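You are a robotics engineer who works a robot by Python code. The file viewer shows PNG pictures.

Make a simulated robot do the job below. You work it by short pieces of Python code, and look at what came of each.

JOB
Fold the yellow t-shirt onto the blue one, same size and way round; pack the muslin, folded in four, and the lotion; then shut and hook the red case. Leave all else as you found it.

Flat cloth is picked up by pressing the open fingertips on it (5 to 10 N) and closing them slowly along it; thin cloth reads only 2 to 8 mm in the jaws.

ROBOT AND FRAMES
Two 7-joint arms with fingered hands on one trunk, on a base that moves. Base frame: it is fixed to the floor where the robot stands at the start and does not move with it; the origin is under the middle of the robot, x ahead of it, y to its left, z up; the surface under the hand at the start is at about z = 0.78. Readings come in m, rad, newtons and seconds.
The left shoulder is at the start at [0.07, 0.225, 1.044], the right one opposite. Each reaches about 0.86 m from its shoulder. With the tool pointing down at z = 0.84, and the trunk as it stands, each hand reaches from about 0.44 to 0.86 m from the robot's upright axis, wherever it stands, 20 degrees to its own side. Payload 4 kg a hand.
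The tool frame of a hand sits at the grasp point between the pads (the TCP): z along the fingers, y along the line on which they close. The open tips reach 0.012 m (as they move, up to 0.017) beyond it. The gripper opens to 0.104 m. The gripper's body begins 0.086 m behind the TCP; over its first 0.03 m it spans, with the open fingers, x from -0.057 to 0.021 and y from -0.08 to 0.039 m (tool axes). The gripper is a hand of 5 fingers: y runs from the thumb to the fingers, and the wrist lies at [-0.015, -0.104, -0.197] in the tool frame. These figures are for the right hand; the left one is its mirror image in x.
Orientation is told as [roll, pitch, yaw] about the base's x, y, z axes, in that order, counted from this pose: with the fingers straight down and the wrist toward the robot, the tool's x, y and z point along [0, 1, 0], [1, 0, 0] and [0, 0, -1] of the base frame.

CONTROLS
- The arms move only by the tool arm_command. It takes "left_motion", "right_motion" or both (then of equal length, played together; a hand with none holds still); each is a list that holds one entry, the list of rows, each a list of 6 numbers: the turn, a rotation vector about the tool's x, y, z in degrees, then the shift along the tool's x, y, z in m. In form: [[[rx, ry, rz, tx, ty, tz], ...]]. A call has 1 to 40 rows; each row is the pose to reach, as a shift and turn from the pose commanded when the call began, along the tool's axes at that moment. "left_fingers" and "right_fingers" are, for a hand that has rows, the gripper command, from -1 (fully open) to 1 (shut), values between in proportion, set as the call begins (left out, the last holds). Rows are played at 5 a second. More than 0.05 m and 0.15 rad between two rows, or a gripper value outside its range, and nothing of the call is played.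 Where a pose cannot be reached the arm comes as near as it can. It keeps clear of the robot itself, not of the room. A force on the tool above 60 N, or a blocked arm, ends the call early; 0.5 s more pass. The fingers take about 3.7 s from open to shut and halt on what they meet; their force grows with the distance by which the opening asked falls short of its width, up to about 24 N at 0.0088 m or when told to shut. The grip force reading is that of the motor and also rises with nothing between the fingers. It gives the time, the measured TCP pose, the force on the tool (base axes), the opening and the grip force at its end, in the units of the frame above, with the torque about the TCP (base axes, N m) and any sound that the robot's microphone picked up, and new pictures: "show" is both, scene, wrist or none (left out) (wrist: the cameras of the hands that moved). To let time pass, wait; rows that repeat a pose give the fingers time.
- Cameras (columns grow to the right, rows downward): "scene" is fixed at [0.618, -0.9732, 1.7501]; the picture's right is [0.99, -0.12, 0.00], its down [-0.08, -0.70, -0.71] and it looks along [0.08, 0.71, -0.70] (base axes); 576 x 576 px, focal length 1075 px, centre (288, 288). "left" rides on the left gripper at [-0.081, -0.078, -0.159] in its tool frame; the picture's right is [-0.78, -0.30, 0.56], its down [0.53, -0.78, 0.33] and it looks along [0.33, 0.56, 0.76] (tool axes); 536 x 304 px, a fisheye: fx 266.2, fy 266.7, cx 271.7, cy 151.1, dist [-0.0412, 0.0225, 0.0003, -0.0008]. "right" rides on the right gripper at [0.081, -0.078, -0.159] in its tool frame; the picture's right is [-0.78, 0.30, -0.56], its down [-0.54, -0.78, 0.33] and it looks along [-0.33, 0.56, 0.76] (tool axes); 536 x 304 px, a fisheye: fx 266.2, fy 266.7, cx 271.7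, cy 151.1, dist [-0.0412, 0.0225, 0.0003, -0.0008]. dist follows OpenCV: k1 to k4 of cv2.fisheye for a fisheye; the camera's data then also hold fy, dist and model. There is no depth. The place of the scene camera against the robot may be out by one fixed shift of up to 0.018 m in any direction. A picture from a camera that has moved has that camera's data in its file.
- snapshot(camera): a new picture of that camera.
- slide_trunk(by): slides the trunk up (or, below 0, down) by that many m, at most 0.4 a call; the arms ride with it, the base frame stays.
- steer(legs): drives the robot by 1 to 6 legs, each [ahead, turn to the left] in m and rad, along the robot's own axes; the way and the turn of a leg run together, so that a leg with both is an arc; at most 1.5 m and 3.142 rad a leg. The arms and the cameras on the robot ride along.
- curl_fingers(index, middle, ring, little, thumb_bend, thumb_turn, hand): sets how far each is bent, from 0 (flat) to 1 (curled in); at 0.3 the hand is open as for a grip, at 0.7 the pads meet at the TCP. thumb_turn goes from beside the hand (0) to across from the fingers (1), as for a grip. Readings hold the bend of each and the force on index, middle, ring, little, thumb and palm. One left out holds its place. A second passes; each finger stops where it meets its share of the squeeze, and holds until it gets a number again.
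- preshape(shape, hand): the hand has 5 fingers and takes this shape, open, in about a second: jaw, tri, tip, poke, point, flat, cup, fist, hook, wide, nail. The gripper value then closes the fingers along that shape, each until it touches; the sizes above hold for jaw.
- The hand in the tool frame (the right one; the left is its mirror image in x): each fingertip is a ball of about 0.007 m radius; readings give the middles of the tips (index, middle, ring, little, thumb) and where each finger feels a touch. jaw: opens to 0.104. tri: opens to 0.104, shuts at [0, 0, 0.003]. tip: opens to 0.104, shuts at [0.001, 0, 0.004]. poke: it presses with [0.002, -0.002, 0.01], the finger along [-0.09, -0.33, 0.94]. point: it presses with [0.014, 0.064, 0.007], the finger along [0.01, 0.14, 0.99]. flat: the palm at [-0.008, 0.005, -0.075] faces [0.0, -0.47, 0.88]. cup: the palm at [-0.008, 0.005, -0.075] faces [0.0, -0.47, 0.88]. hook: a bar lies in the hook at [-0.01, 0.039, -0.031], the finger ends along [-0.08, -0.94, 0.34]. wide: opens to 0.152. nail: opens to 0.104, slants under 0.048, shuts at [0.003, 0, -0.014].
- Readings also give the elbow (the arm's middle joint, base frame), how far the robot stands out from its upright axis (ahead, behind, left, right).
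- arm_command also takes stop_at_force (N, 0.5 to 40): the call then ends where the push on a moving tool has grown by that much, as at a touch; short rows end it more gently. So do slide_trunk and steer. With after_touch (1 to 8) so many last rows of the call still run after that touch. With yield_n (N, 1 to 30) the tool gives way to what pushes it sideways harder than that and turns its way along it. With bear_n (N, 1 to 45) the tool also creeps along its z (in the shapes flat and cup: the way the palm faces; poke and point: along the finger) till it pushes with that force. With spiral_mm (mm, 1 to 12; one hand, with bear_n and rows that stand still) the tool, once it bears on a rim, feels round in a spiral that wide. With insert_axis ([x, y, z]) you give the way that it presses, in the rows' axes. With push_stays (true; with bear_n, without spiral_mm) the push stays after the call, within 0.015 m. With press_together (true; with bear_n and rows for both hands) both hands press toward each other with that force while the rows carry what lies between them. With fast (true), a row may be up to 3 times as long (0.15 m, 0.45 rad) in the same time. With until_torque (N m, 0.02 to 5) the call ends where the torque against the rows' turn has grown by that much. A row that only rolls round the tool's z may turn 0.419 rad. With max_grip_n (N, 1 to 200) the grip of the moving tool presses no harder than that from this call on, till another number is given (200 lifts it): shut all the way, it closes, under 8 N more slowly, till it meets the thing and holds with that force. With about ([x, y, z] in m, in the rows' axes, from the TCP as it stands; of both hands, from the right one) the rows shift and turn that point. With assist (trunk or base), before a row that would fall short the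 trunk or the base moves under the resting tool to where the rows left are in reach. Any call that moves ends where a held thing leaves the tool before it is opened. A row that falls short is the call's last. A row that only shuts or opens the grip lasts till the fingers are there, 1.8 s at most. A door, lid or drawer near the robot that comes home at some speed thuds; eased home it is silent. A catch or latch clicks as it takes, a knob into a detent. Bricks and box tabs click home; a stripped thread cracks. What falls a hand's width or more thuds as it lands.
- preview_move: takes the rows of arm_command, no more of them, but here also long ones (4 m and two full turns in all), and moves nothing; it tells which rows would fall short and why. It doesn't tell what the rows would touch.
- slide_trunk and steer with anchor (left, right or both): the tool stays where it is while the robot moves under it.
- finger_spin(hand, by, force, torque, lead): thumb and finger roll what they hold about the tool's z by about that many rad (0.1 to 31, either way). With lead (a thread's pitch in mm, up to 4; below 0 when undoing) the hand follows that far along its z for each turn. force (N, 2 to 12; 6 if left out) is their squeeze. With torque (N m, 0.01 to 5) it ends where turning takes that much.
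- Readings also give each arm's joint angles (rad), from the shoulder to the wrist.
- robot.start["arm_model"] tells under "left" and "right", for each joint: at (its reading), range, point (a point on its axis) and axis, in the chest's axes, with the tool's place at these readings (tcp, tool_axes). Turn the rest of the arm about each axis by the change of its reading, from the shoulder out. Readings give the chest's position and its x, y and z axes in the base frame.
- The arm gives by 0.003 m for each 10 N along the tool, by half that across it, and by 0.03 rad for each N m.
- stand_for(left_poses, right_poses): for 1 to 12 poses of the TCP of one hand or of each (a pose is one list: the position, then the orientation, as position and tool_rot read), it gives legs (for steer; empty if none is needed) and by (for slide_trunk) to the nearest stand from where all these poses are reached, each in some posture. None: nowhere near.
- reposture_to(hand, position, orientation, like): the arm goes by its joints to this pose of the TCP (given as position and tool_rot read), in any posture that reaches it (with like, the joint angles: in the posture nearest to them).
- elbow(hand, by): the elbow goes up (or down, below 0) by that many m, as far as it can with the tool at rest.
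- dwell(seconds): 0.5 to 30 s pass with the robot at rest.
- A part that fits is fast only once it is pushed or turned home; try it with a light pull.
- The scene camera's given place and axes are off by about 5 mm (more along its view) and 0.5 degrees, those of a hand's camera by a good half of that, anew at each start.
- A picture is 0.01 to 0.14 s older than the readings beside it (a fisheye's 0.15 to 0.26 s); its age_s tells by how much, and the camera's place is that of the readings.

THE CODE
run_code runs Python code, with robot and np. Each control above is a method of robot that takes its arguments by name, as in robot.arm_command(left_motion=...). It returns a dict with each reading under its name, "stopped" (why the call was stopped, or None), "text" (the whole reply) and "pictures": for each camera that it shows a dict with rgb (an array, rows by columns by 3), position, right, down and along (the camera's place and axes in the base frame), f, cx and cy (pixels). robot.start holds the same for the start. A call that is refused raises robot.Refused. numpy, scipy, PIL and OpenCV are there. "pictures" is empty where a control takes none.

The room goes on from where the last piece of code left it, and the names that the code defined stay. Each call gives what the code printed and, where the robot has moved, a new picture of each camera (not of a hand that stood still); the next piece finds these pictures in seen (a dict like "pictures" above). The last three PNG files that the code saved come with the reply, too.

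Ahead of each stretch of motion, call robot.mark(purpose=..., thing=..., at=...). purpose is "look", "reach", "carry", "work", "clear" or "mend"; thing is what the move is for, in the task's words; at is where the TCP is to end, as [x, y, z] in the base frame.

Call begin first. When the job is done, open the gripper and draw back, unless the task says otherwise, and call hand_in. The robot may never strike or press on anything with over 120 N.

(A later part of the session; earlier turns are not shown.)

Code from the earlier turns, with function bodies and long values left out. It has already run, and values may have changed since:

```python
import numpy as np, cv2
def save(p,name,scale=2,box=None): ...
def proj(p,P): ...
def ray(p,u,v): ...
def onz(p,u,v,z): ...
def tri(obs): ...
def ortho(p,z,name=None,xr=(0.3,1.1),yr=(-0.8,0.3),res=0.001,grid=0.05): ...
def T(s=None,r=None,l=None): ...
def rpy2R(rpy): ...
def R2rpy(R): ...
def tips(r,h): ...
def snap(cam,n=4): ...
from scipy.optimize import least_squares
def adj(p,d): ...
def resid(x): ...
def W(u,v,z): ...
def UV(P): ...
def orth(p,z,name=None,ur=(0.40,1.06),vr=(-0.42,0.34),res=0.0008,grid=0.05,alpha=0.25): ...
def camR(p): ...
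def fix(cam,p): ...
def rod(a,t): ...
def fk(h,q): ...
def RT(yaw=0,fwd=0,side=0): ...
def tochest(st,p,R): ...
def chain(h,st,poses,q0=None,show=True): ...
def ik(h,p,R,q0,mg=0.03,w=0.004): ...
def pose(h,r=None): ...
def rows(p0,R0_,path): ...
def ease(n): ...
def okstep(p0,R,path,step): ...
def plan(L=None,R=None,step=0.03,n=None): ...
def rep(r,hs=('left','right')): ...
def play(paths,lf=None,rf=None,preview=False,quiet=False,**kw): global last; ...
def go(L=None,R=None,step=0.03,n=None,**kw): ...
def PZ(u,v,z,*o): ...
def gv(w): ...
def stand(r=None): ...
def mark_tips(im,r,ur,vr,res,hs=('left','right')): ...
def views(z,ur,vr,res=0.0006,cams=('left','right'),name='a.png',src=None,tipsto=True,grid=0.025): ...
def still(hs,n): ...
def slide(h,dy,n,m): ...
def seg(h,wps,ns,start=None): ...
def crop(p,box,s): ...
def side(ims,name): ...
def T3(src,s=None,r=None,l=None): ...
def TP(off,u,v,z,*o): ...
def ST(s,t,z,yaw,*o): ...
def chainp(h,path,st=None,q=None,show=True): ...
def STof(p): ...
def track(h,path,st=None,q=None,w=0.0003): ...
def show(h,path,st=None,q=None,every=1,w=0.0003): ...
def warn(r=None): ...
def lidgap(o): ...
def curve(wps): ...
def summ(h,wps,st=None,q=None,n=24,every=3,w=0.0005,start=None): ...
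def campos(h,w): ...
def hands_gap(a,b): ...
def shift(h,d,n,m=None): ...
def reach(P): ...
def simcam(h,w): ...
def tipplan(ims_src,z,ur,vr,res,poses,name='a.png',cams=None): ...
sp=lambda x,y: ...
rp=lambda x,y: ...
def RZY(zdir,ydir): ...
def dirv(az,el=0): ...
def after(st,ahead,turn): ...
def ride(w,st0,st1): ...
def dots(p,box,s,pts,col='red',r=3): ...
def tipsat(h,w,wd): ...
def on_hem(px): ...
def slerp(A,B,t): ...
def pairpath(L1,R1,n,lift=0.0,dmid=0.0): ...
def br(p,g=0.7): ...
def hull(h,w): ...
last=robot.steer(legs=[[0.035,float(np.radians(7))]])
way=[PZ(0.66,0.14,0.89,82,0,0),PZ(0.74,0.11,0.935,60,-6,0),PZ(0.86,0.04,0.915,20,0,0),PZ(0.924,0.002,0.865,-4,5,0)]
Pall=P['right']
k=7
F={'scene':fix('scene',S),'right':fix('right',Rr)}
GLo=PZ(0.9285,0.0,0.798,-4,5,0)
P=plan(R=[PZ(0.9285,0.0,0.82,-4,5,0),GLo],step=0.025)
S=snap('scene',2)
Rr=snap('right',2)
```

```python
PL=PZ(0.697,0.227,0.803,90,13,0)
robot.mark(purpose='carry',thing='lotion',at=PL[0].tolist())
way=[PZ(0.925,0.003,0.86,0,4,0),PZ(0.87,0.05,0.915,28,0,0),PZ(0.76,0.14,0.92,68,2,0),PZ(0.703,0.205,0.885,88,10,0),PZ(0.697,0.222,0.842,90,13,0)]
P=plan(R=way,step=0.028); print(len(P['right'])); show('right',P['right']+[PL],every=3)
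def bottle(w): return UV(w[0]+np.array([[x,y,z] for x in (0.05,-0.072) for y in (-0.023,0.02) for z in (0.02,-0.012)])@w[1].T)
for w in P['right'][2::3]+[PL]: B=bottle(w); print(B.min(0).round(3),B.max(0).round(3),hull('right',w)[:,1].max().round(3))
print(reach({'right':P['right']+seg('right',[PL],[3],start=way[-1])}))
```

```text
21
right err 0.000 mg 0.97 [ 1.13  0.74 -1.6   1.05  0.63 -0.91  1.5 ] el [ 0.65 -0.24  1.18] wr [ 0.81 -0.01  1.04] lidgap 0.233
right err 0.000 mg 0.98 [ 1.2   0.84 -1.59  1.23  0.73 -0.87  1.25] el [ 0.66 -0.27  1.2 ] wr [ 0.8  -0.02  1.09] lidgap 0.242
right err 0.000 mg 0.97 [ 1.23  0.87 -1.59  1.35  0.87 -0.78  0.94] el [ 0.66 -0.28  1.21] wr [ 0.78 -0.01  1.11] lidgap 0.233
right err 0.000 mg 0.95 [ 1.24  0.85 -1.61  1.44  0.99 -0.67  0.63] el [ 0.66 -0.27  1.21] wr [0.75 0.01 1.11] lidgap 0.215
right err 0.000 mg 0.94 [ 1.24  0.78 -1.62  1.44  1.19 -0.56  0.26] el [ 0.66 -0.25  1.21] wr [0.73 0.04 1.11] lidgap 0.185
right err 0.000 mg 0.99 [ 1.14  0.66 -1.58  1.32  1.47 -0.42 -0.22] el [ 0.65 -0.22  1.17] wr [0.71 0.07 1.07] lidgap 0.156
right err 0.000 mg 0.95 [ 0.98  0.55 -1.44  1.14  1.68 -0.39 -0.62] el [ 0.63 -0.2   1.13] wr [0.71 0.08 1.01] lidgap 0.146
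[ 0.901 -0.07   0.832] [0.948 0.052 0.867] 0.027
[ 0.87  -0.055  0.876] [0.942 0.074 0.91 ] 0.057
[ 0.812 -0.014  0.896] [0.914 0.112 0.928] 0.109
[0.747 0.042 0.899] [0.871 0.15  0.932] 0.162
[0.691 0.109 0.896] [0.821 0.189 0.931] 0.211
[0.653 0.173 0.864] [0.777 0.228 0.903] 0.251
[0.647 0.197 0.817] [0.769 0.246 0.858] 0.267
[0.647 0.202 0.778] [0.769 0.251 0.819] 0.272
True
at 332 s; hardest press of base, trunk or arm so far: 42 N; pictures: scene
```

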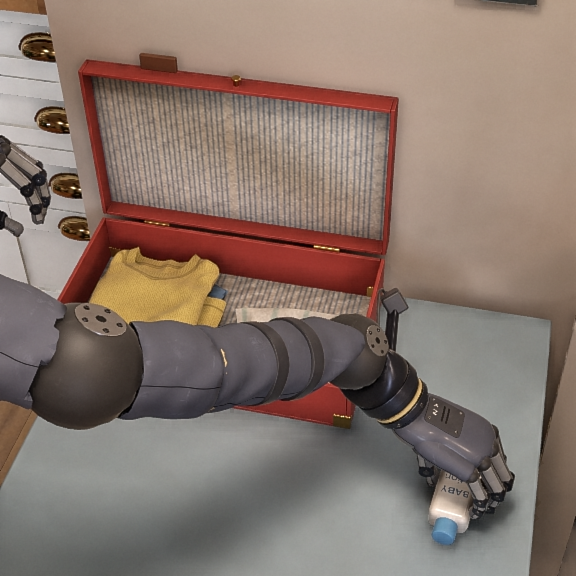

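```python
play(P); print(last['right_fingertips'],last['right_grip_force'])
S=snap('scene',2); Rr=snap('right',3); Ll=snap('left',3)
side([crop(Ll,(270,60,400,170),5),crop(Rr,(140,90,380,300),3)],'a.png'); side([crop(S,(190,200,400,400),4)],'s.png')
```

```text
t 335.0 stopped: stopped in row 11 (right hand): the held thing left the tool; the commanded pose is now the measured one
  right [0.8334 0.0779 0.9175] side,-fwd,yaw [ 0.  -1.  41.6] F [1.0, -0.2, 0.6] w 0.0125 ff [0.0, 0.0, 0.0, 0.0, 0.0, 0.0]
[[0.0059, 0.0118, 0.0046], [-0.0108, 0.0148, 0.0036], [-0.0265, 0.0167, -0.0001], [-0.043, 0.0136, -0.0117], [-0.0005, -0.0138, 0.0032]] 0.0
at 335 s; hardest press of base, trunk or arm so far: 42 N; pictures: scene, right, a.png, s.png
```

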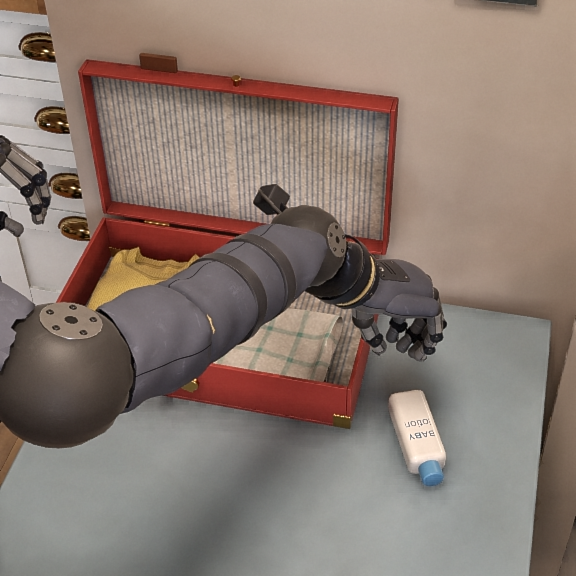

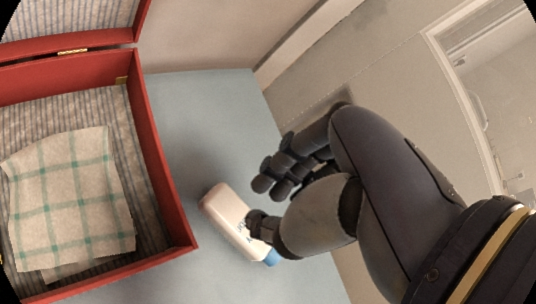

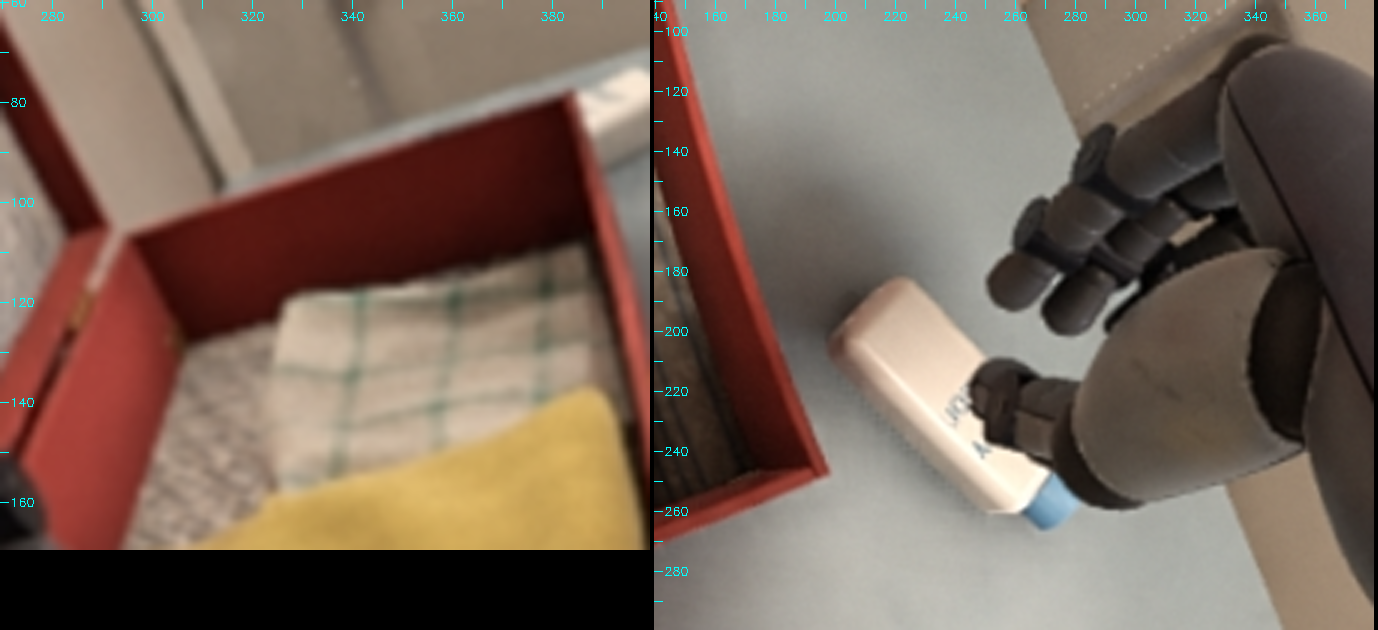

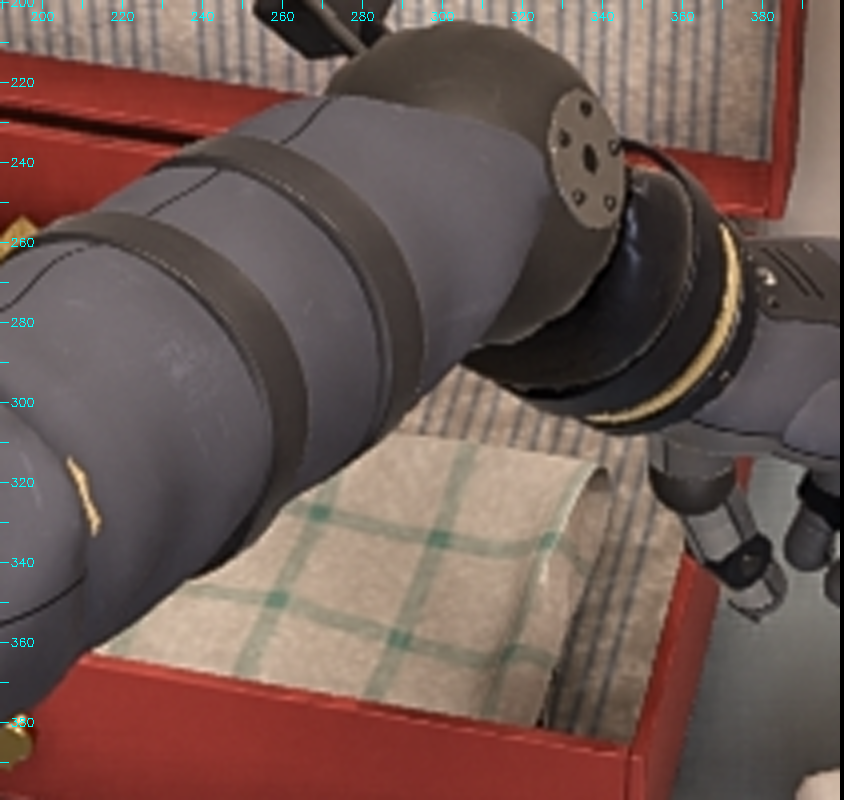

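```python
print(last['text'][:600])
S=snap('scene',6); Rr=snap('right',6); src={'scene':S,'right':Rr}; F={c:fix(c,src[c]) for c in src}
side([crop(S,(375,380,465,495),6),crop(Rr,(190,170,290,275),6)],'s.png')
side([orth(F[c],0.808,None,(0.79,0.95),(-0.03,0.16),0.0003,grid=0.025,alpha=0.2) for c in ('scene','right')],'a.png')
```

```text
clock: 335.0
left_position: [0.4232, 0.0121, 0.9403]
left_tool_rot: [-0.244, -0.525, 0.054]
left_contact_force: [-2.3, 0.0, -0.2]
left_moment: [0.21, -0.06, 0.14]
left_grip_width: 0.0178
left_grip_force: 0.1
left_shape: jaw
left_bend: [0.64, 0.64, 0.64, 0.64, 0.63, 1.0]
left_finger forces: [0.1, 0.1, 0.0, 0.1, 0.0, 0.0]
left_fingertips: [[-0.0058, 0.0156, 0.0039], [0.011, 0.0154, 0.0042], [0.0275, 0.016, 0.0004], [0.0421, 0.0181, -0.0128], [-0.0006, -0.016, 0.0032]]
left_joint angles: [0.824, 0.827, -1.883, 2.349, 2.494, 1.159, -1.309]
left_elbow: [0.159, 0.357, 1.122]
right_position: [0.8098,
at 335 s; hardest press of base, trunk or arm so far: 42 N; pictures: s.png, a.png
```

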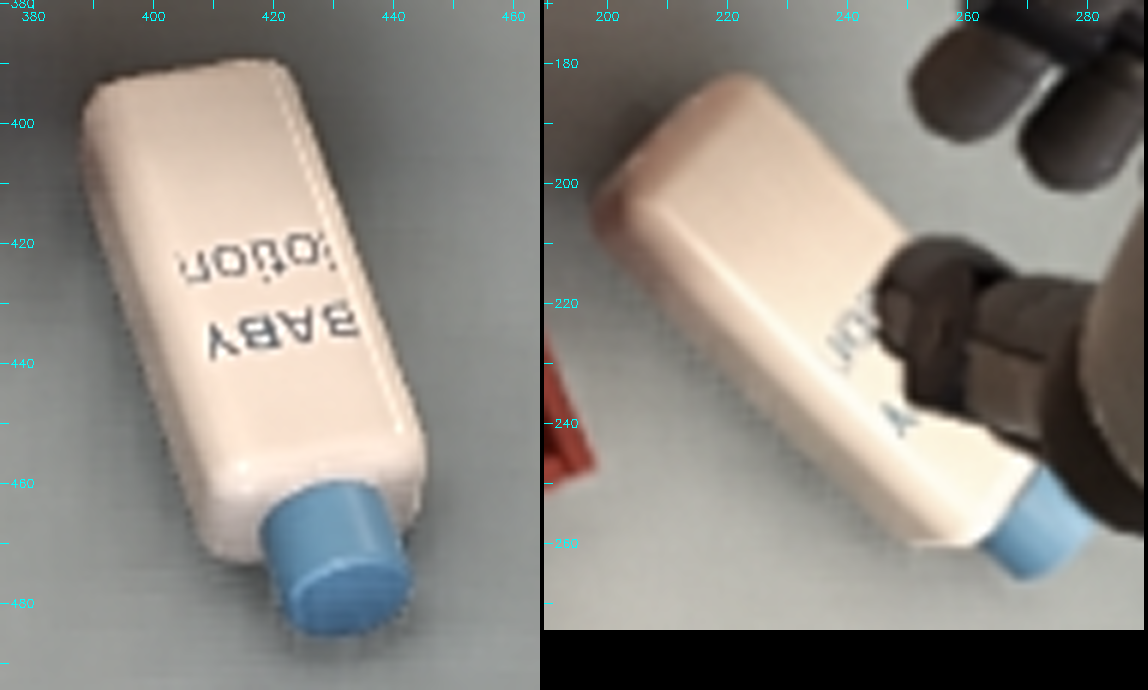

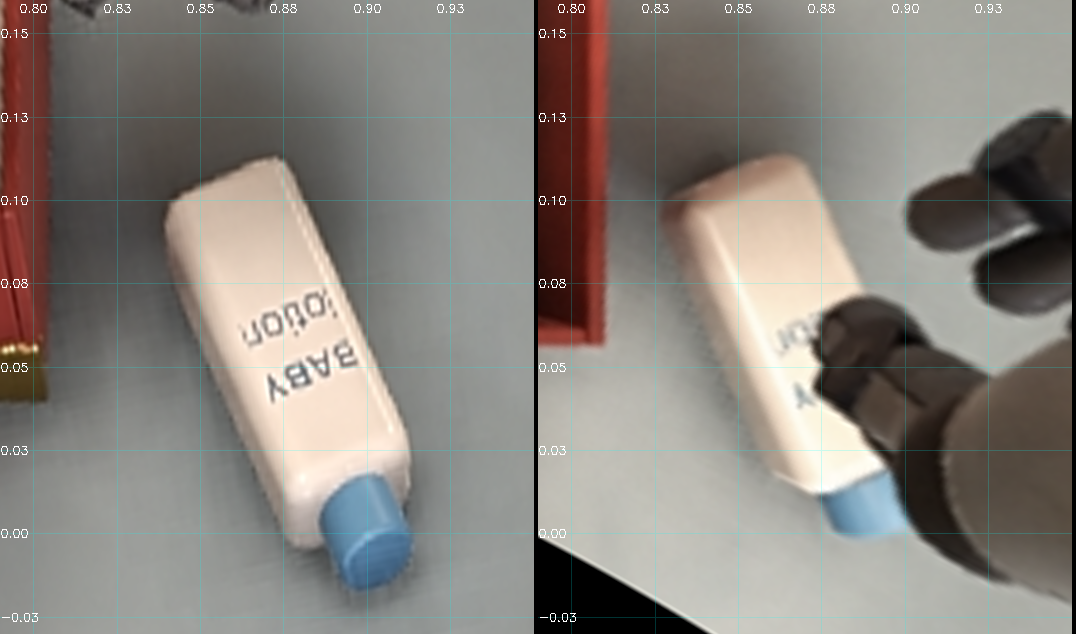

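```python
from scipy.spatial import ConvexHull
def rbox(c,az,L,Wd,T,r):
    a=np.radians(az); e1=np.array([np.cos(a),np.sin(a),0]); e2=np.array([-np.sin(a),np.cos(a),0]); e3=np.array([0,0,1.])
    sph=np.array([[np.cos(t)*np.cos(p),np.sin(t)*np.cos(p),np.sin(p)] for t in np.linspace(0,2*np.pi,16,endpoint=False) for p in np.linspace(-1.5,1.5,9)])
    C=np.array([np.array([c[0],c[1],0.78+T/2])+i*(L/2-r)*e1+j*(Wd/2-r)*e2+k*(T/2-r)*e3 for i in(-1,1) for j in(-1,1) for k in(-1,1)])
    return (C[:,None]+r*sph[None]).reshape(-1,3)
def projs(p,X): return np.array([proj(p,W(*x)) for x in X])
edge={'scene':[(388.5,398),(390,411),(397,434),(404,459),(408,469),(413,472.5),(445,457),(444.5,451),(435,423),(425,396),(421,390.5),(413,389.3),(395,392)],
      'right':[(197.3,205),(200,211),(215,227),(232,245),(249,259),(255,260.3),(245,204),(235,192),(227,183),(221,181.5),(210,188),(200,199)]}
def resid(x):
    out=[]
    for c,off in (('scene',(0,0)),('right',x[6:8])):
        Q=projs(F[c],rbox((x[0]+off[0],x[1]+off[1]),x[2],x[3],x[4],x[5],0.006)); E=ConvexHull(Q).equations
        out+=[np.max(E[:,:2]@(np.array(e)-0.5)+E[:,2]) for e in edge[c]]
    return np.r_[out,x[6:8]*100]
r_=least_squares(resid,[0.876,0.06,113,0.098,0.041,0.028,0,0],x_scale=[.001,.001,1,.001,.001,.001,.001,.001],diff_step=None,max_nfev=25)
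print(r_.x.round(4),np.abs(r_.fun).max())
print(T3(F,s=(411,436),r=(248.5,239.5)))
```

```text
[ 8.75000e-01  6.58000e-02  1.13305e+02  9.84000e-02  4.11000e-02
  2.86000e-02 -4.40000e-03 -1.50000e-03] 1.123867549172104
(array([0.8706, 0.0421, 0.8089]), array([0.0021, 0.0021]))
at 335 s; hardest press of base, trunk or arm so far: 42 N; pictures: none, as the robot has not moved
```

```python
GLo=PZ(0.872,0.0645,0.7945,23.3,0,0)
robot.mark(purpose='mend',thing='lotion',at=GLo[0].tolist())
P=plan(R=[PZ(0.868,0.066,0.87,26,0,0),PZ(0.872,0.0645,0.828,23.3,0,0)],step=0.018); print(len(P['right']))
if reach(P):
    play(P,rf=gv(0.058))
    S=snap('scene',2); Rr=snap('right',3); src={'scene':S,'right':Rr}
    tipplan(src,0.808,(0.79,0.95),(-0.03,0.16),0.0004,[('right',GLo,0.057)],name='a.png'); save(Rr,'r.png',2)
```

```text
7
t 337.7 stopped: None
  right [0.8715 0.0646 0.8276] side,-fwd,yaw [ 0.1  0.  23.6] F [-0.4, 1.1, 1.9] w 0.0578 ff [0.1, 0.1, 0.1, 0.0, 0.0, 0.0]
at 338 s; hardest press of base, trunk or arm so far: 42 N; pictures: scene, right, a.png, r.png
```

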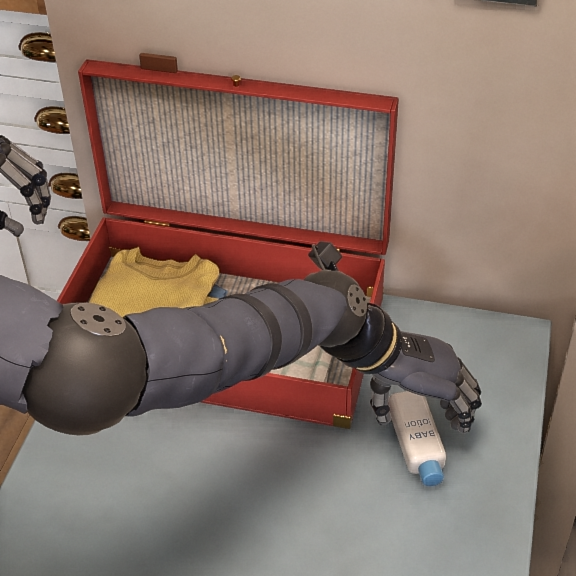

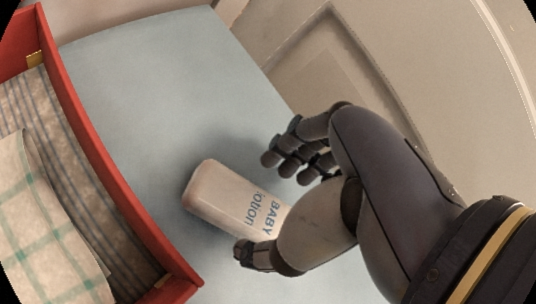

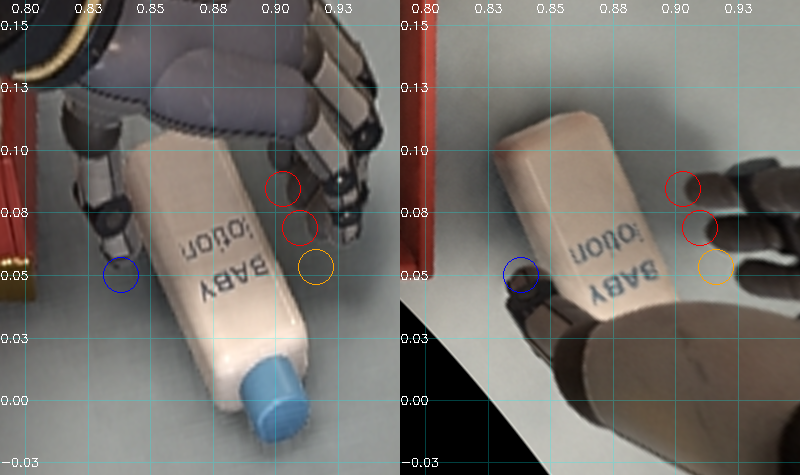

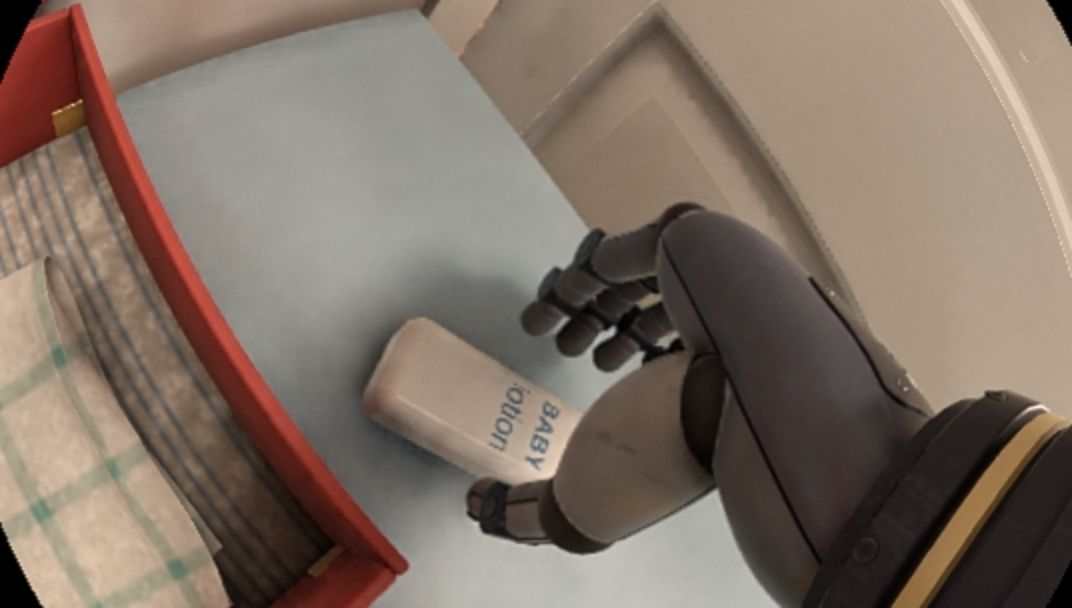

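```python
GLo=PZ(0.871,0.064,0.794,23.3,0,0)
play(plan(R=[GLo],step=0.015))
play(still(['right'],6),rf=1,max_grip_n=10)
def gr(): 
    print(last['right_fingertips'],last['right_grip_force'],last['right_finger forces'],last['right_contact_force'],[ (k,last[k]) for k in last if 'touch' in k or 'sound' in k or 'feel' in k])
gr(); A=snap('right',2); As=snap('scene',2)
robot.mark(purpose='carry',thing='lotion',at=PL[0].tolist())
play({'right':shift('right',(0,0,0.018),9,3)}); gr(); B=snap('right',2); Bs=snap('scene',2)
side([crop(A,(170,120,330,280),3),crop(B,(170,120,330,280),3)],'a.png'); side([crop(As,(360,370,490,500),4),crop(Bs,(360,370,490,500),4)],'s.png')
```

```text
t 338.7 stopped: None
  right [0.8716 0.0633 0.7941] side,-fwd,yaw [ 0.1  0.  23. ] F [0.3, 1.0, 1.4] w 0.0578 ff [0.0, 0.0, 0.1, 0.0, 0.0, 0.0]
t 341.2 stopped: None
  right [0.8708 0.0631 0.7935] side,-fwd,yaw [ 0.1  0.  23. ] F [0.4, 0.8, 1.2] w 0.0371 ff [5.9, 1.6, 1.3, 0.8, 9.6, 0.1]
[[0.006, 0.0238, 0.0037], [-0.0113, 0.0234, 0.0033], [-0.0277, 0.0243, -0.0003], [-0.0429, 0.023, -0.0119], [0.0009, -0.0299, 0.0027]] 9.7 [5.9, 1.6, 1.3, 0.8, 9.6, 0.1] [0.4, 0.8, 1.2] [('right_touch', [[0.0057, 0.0189, 0.0042], [-0.0114, 0.0183, 0.0028], [-0.0281, 0.0184, 0.0001], [-0.042, 0.0174, -0.0118], [0.0006, -0.023, 0.0027]])]
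t 343.1 stopped: None
  right [0.8709 0.0635 0.8116] side,-fwd,yaw [ 0.1  0.  23. ] F [1.4, 1.3, -1.8] w 0.0371 ff [5.4, 2.0, 1.3, 1.2, 10.1, 0.1]
[[0.007, 0.0232, 0.004], [-0.0113, 0.0234, 0.0033], [-0.0277, 0.0243, -0.0003], [-0.0423, 0.0236, -0.0121], [-0.0004, -0.0291, 0.0025]] 9.8 [5.4, 2.0, 1.3, 1.2, 10.1, 0.1] [1.4, 1.3, -1.8] [('right_touch', [[0.0066, 0.0189, 0.0041], [-0.0108, 0.0191, 0.0034], [-0.0274, 0.019, -0.0001], [-0.0416, 0.0189, -0.0122], [0.0001, -0.0229, 0.0028]])]
at 343 s; hardest press of base, trunk or arm so far: 42 N; pictures: scene, right, a.png, s.png
```

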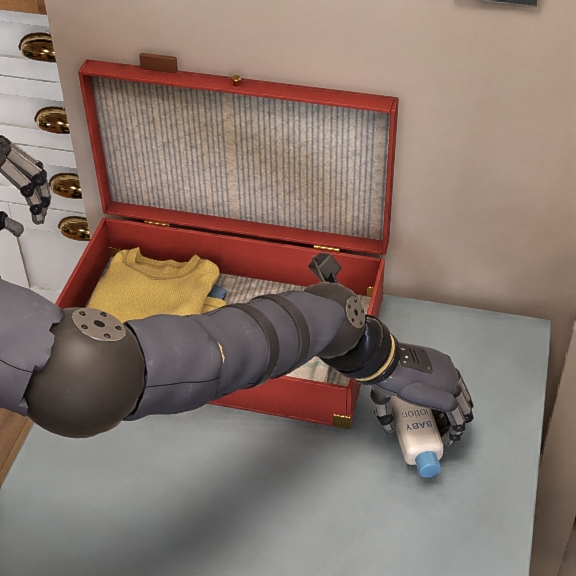

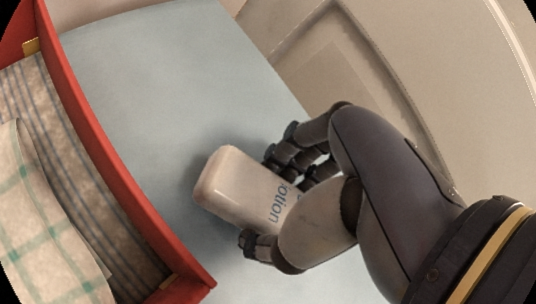

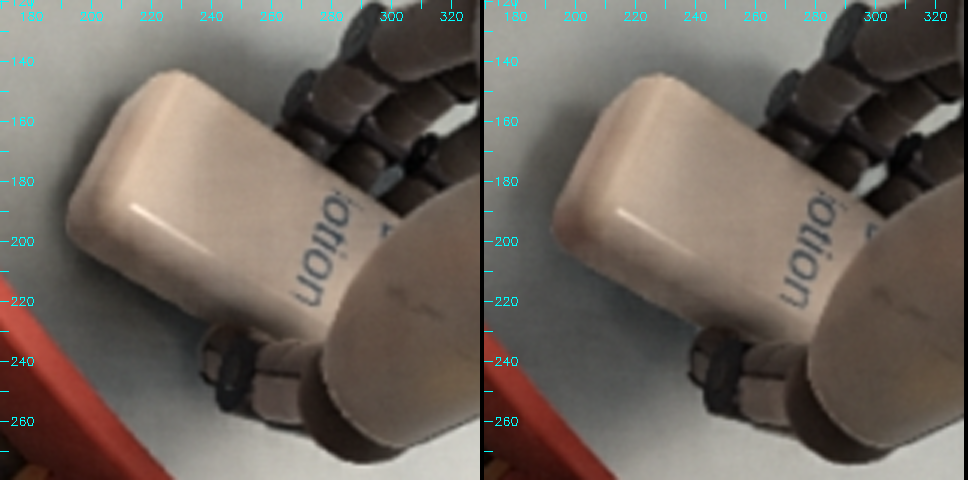

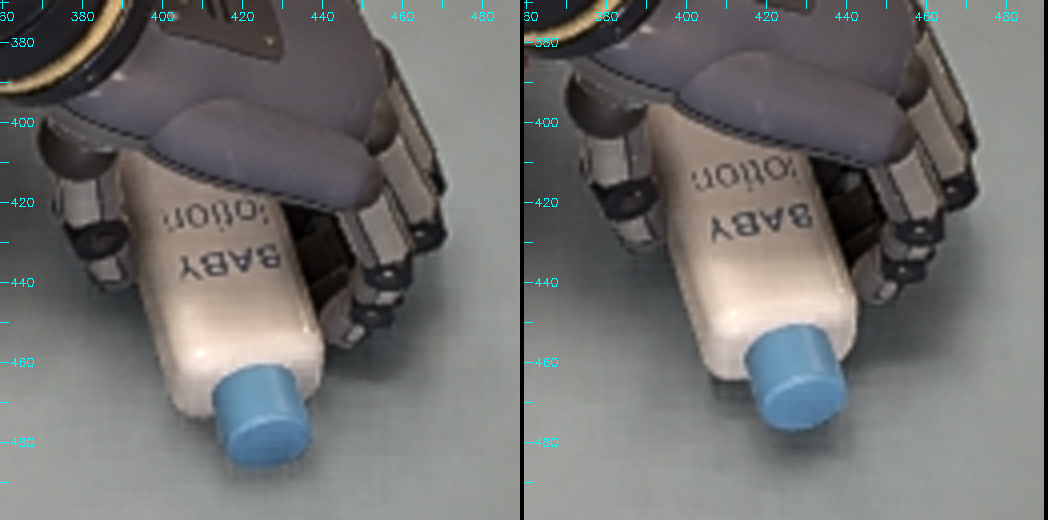

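```python
last=robot.dwell(seconds=2); gr(); C=snap('right',3)
side([crop(B,(180,130,310,250),4),crop(C,(180,130,310,250),4)],'a.png')
import cv2
def g_(p): return cv2.cvtColor(p['rgb'],cv2.COLOR_RGB2GRAY).astype(np.float32)[185:222,262:284]
print(cv2.phaseCorrelate(g_(A),g_(B)),cv2.phaseCorrelate(g_(B),g_(C)))
```

```text
[[0.0063, 0.0238, 0.0035], [-0.0113, 0.0234, 0.0033], [-0.0269, 0.0237, 0.0003], [-0.0418, 0.0236, -0.013], [-0.0005, -0.0275, 0.0028]] 9.3 [5.2, 2.2, 1.4, 0.4, 9.3, 0.1] [1.1, 1.3, -1.7] [('right_touch', [[0.0049, 0.0192, 0.0043], [-0.0105, 0.0192, 0.0031], [-0.0271, 0.0184, 0.0003], [-0.0421, 0.0189, -0.0128], [-0.0001, -0.0232, 0.0036]])]
((0.455932099932161, 0.2705950776983066), 0.9396141722798348) ((-0.5823397969267123, -0.3432051176065585), 0.8831288312872251)
at 345 s; hardest press of base, trunk or arm so far: 42 N; pictures: scene, a.png
```

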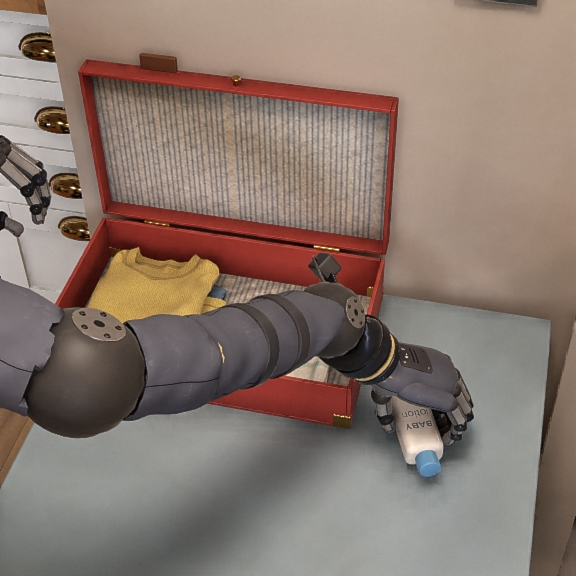

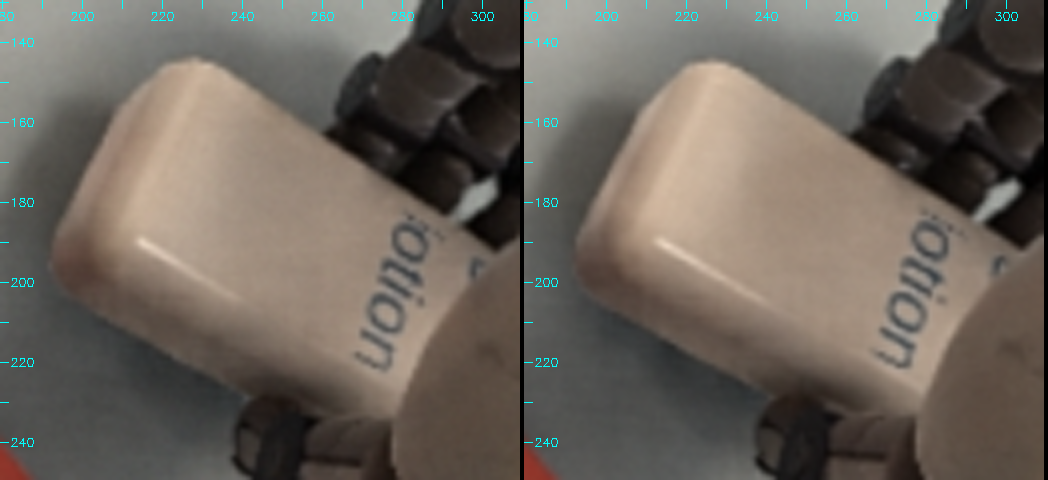

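```python
PL=PZ(0.697,0.223,0.799,90,6,0)
robot.mark(purpose='carry',thing='lotion',at=PL[0].tolist())
way=[PZ(0.868,0.068,0.865,27,0,0),PZ(0.83,0.105,0.893,45,0,0),PZ(0.75,0.17,0.893,74,0,0),PZ(0.703,0.21,0.87,88,3,0),PZ(0.697,0.219,0.832,90,6,0)]
P=plan(R=way,step=0.018); print(len(P['right'])); show('right',P['right']+[PL],every=6)
for w in P['right'][2::3]+[PL]: B_=bottle(w); print(B_.min(0).round(3),B_.max(0).round(3),hull('right',w)[:,1].max().round(3))
if reach(P):
    play(P); gr()
    S=snap('scene',2); Rr=snap('right',3); Ll=snap('left',3)
    side([crop(Ll,(270,60,400,170),5),crop(Rr,(140,90,380,300),3)],'a.png'); side([crop(S,(190,200,400,400),4)],'s.png')
```

```text
24
right err 0.000 mg 0.96 [ 1.19  0.77 -1.61  1.22  0.84 -0.73  0.97] el [ 0.66 -0.25  1.19] wr [0.78 0.01 1.07] lidgap 0.215
right err 0.000 mg 0.95 [ 1.22  0.75 -1.61  1.3   1.07 -0.63  0.51] el [ 0.66 -0.24  1.2 ] wr [0.76 0.03 1.09] lidgap 0.188
right err 0.000 mg 0.98 [ 1.19  0.63 -1.58  1.28  1.35 -0.59 -0.02] el [ 0.65 -0.21  1.18] wr [0.72 0.08 1.08] lidgap 0.143
right err 0.000 mg 0.91 [ 1.03  0.51 -1.48  1.1   1.55 -0.49 -0.47] el [ 0.63 -0.18  1.13] wr [0.71 0.09 1.02] lidgap 0.128
[ 0.828 -0.01   0.829] [0.919 0.119 0.861] 0.111
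[0.816 0.001 0.857] [0.917 0.128 0.889] 0.124
[0.782 0.034 0.873] [0.898 0.152 0.905] 0.157
[0.747 0.07  0.873] [0.872 0.174 0.905] 0.188
[0.71  0.111 0.873] [0.839 0.194 0.905] 0.218
[0.672 0.155 0.866] [0.8   0.218 0.9  ] 0.247
[0.651 0.187 0.844] [0.774 0.235 0.879] 0.265
[0.647 0.195 0.81 ] [0.769 0.241 0.846] 0.27
[0.647 0.199 0.777] [0.769 0.245 0.813] 0.274
t 350.3 stopped: None
  right [0.6972 0.2184 0.8306] side,-fwd,yaw [ 0.  -5.5 89.7] F [0.0, 0.7, 0.2] w 0.0348 ff [5.2, 2.3, 0.8, 0.8, 9.1, 0.0]
[[0.0063, 0.0238, 0.0035], [-0.0113, 0.0234, 0.0033], [-0.0271, 0.0246, -0.0002], [-0.0421, 0.0235, -0.0118], [-0.0005, -0.0275, 0.0028]] 10.4 [5.2, 2.3, 0.8, 0.8, 9.1, 0.0] [0.0, 0.7, 0.2] [('right_touch', [[0.0065, 0.0193, 0.004], [-0.011, 0.0187, 0.0029], [-0.0268, 0.0193, -0.0003], [-0.0418, 0.0191, -0.0118], [0.0001, -0.0231, 0.0036]])]
at 350 s; hardest press of base, trunk or arm so far: 42 N; pictures: scene, right, a.png, s.png
```

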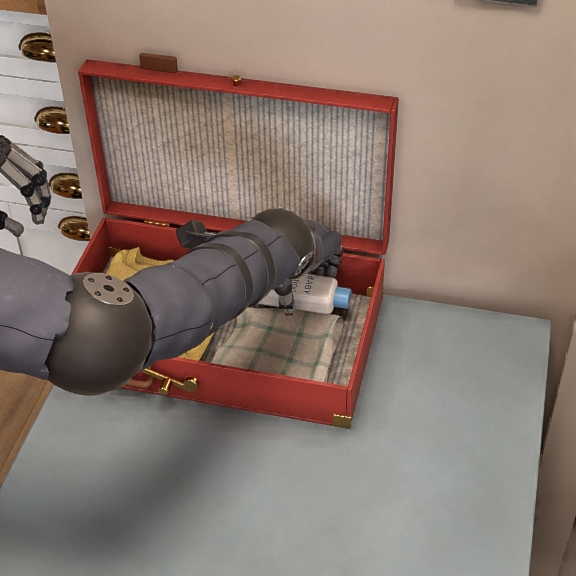

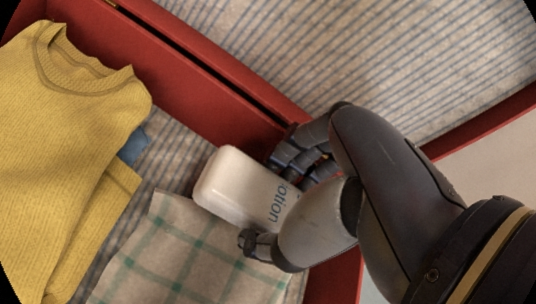

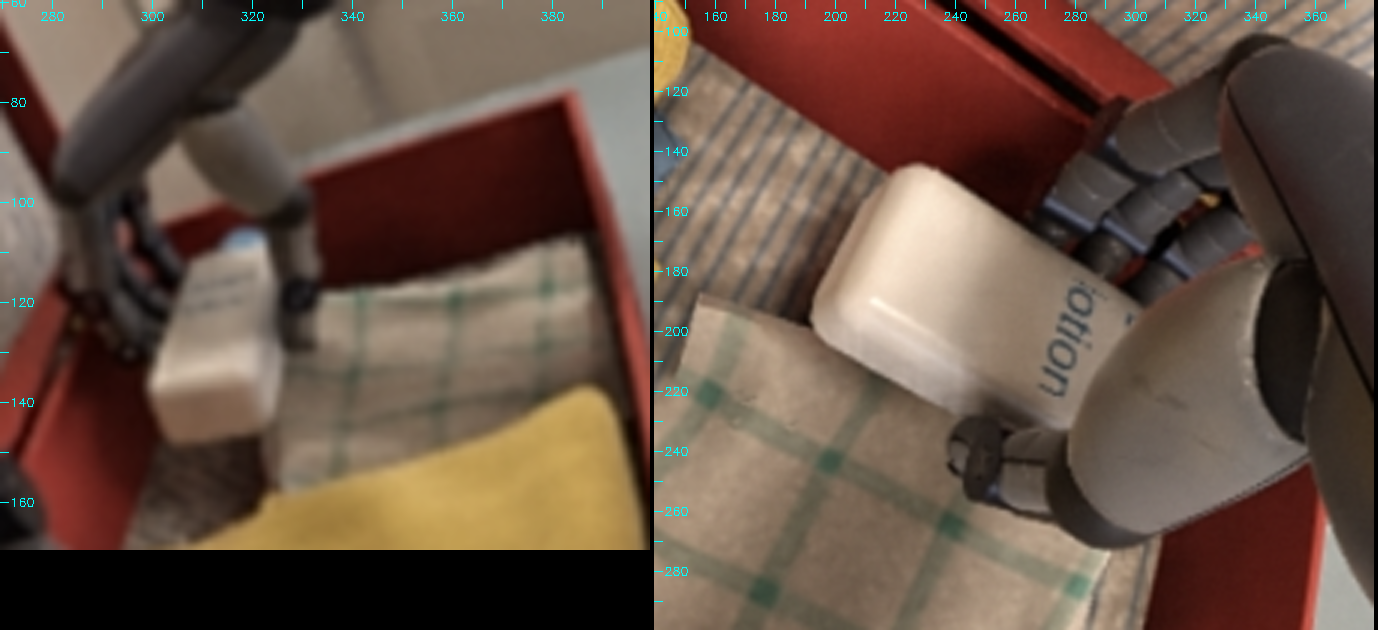

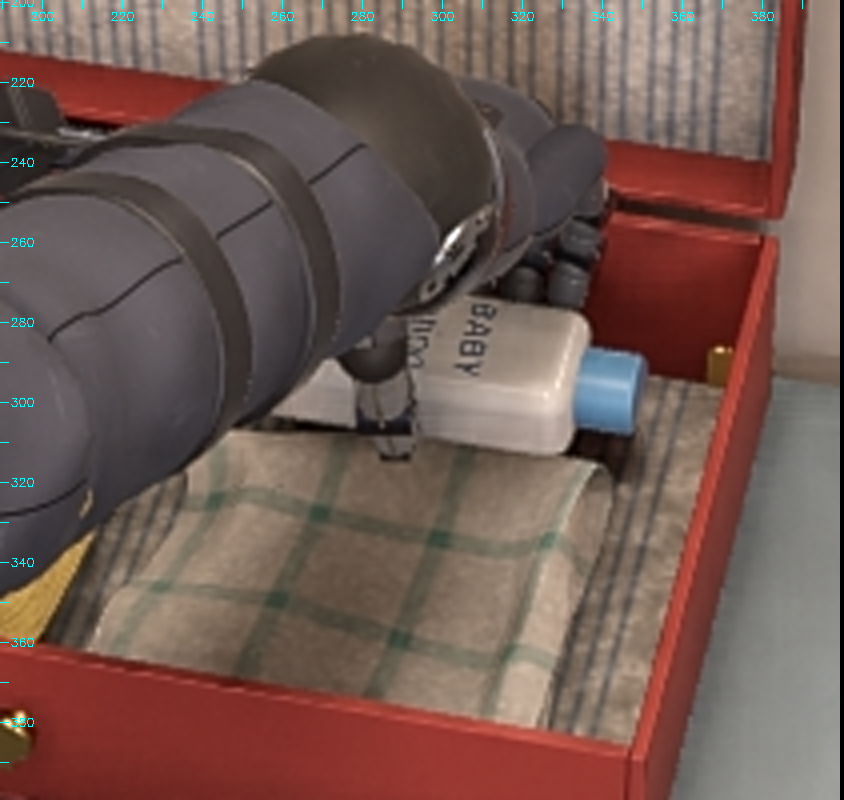

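```python
P={'right':seg('right',[PZ(0.697,0.219,0.812,90,8,0),PZ(0.697,0.2195,0.801,90,8,0)],[3,4])}
play(P,stop_at_force=5); gr()
S=snap('scene',2); Rr=snap('right',3); Ll=snap('left',3)
side([crop(Ll,(270,60,400,170),5),crop(Rr,(140,90,380,300),3)],'a.png'); side([crop(S,(190,200,400,400),4)],'s.png')
```

```text
t 352.4 stopped: stopped in row 7 (right hand): the force on the tool changed by as much as was asked; the commanded pose now lies on the row's line, as far along as the tool got
  right [0.6973 0.219  0.8085] side,-fwd,yaw [-0.4 -8.4 90.2] F [1.2, 0.7, -0.2] w 0.0357 ff [5.5, 3.5, 0.7, 0.5, 9.9, 0.0]
[[0.0068, 0.0239, 0.004], [-0.0113, 0.0234, 0.0033], [-0.0278, 0.0248, -0.0007], [-0.0421, 0.0235, -0.0118], [0.0009, -0.0283, 0.0035]] 9.9 [5.5, 3.5, 0.7, 0.5, 9.9, 0.0] [1.2, 0.7, -0.2] [('right_touch', [[0.0074, 0.0189, 0.0039], [-0.011, 0.0193, 0.0028], [-0.0284, 0.0193, 0.0003], [-0.0417, 0.019, -0.0123], [0.0011, -0.0231, 0.0028]])]
at 352 s; hardest press of base, trunk or arm so far: 42 N; pictures: scene, right, a.png, s.png
```

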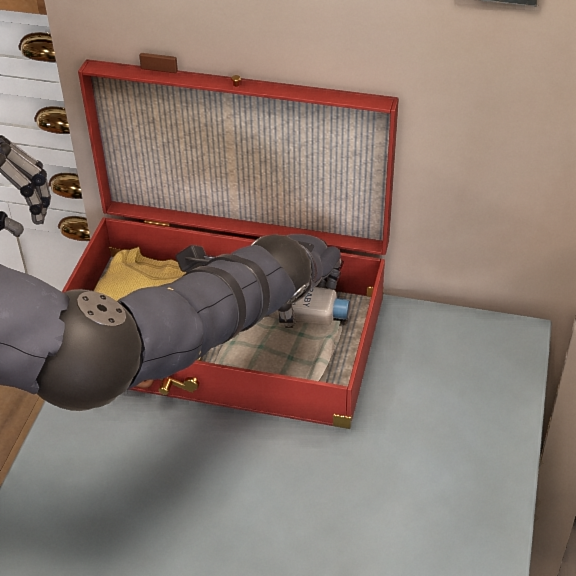

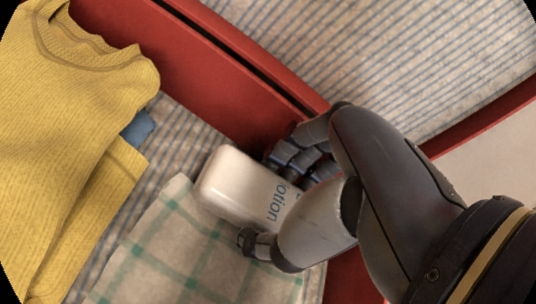

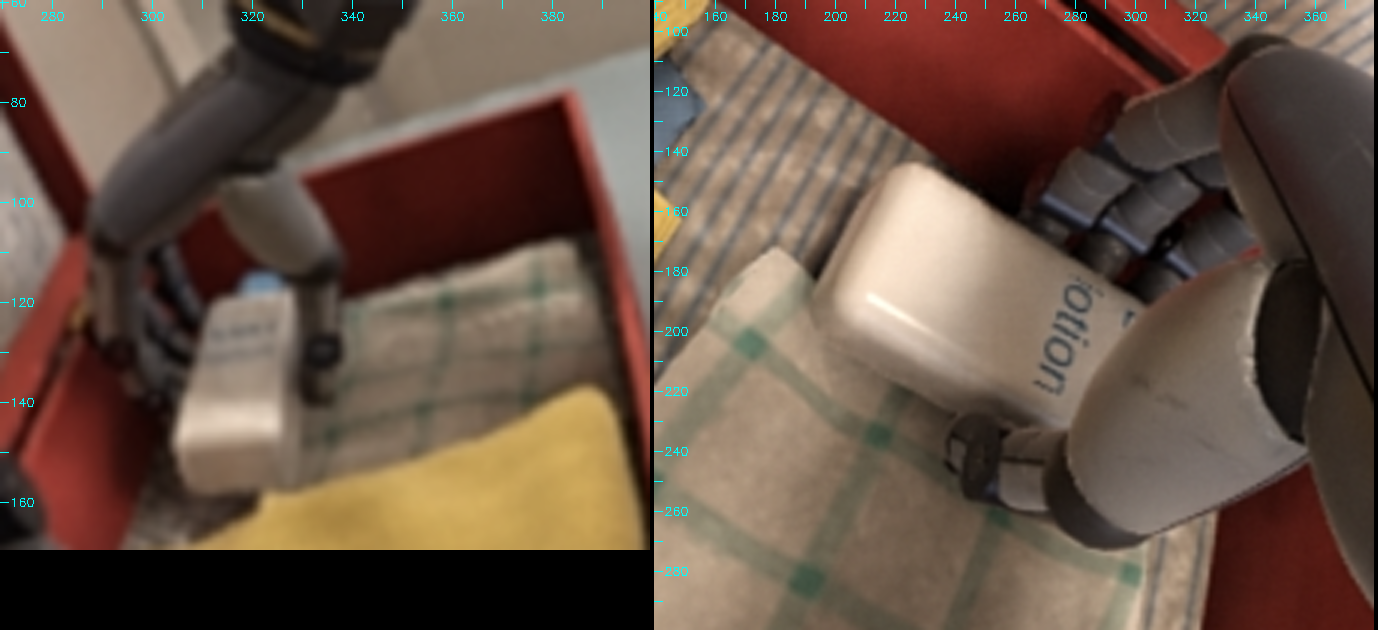

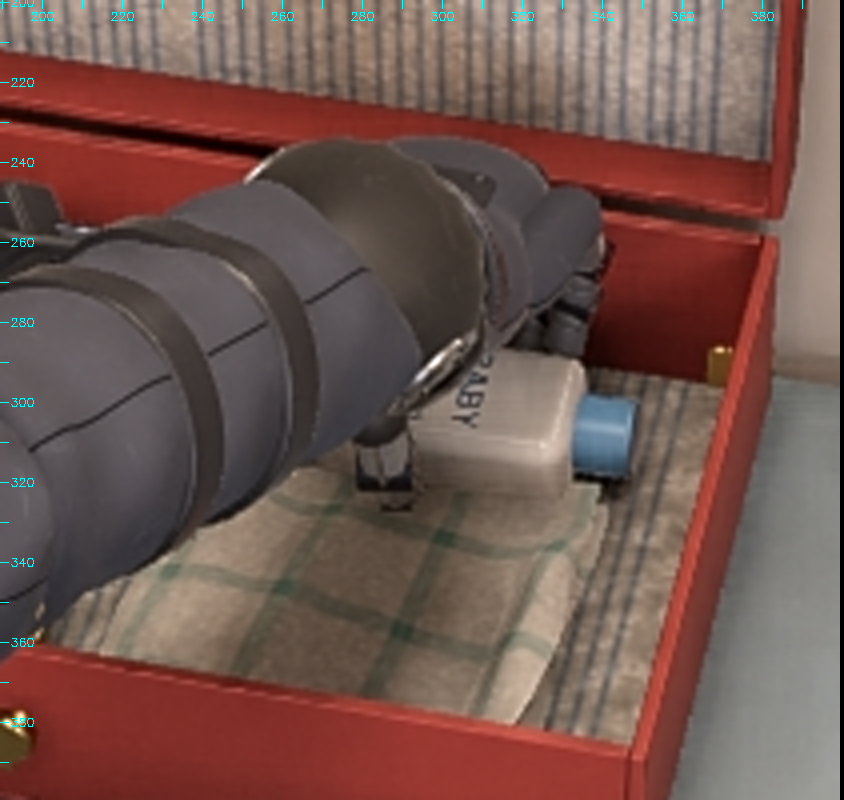

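```python
play({'right':seg('right',[PZ(0.697,0.219,0.806,90,7,0)],[2])})
robot.mark(purpose='clear',thing='lotion',at=W(0.69,0.16,0.93).tolist())
P={'right':seg('right',[PZ(0.697,0.217,0.806,90,8,0),PZ(0.697,0.217,0.845,90,8,0),PZ(0.695,0.20,0.89,90,8,0),PZ(0.69,0.16,0.93,88,8,0)],[4,3,2,2])}
if reach(P):
    play(P,rf=gv(0.051))
    S=snap('scene',3); Rr=snap('right',4); Ll=snap('left',3); F={'scene':fix('scene',S),'right':fix('right',Rr)}
    save(Rr,'r.png',2); side([crop(S,(170,200,400,400),4)],'s.png')
    side([orth(br(F[c],0.8),0.79,None,(0.42,0.81),(0.04,0.29),0.0004,grid=0.025,alpha=0.15) for c in ('right',)],'a.png')
```

```text
t 353.2 stopped: None
  right [0.6965 0.2186 0.8076] side,-fwd,yaw [ 0.1 -7.3 90.3] F [0.0, -1.9, 1.9] w 0.0337 ff [4.7, 7.1, 0.5, 0.6, 9.1, 0.0]
t 356.8 stopped: None
  right [0.6902 0.1629 0.9287] side,-fwd,yaw [ 0.  -7.5 88.1] F [0.7, 1.5, 0.3] w 0.0516 ff [0.0, 0.1, 0.0, 0.0, 0.0, 0.1]
at 357 s; hardest press of base, trunk or arm so far: 42 N; pictures: scene, right, r.png, s.png, a.png
```

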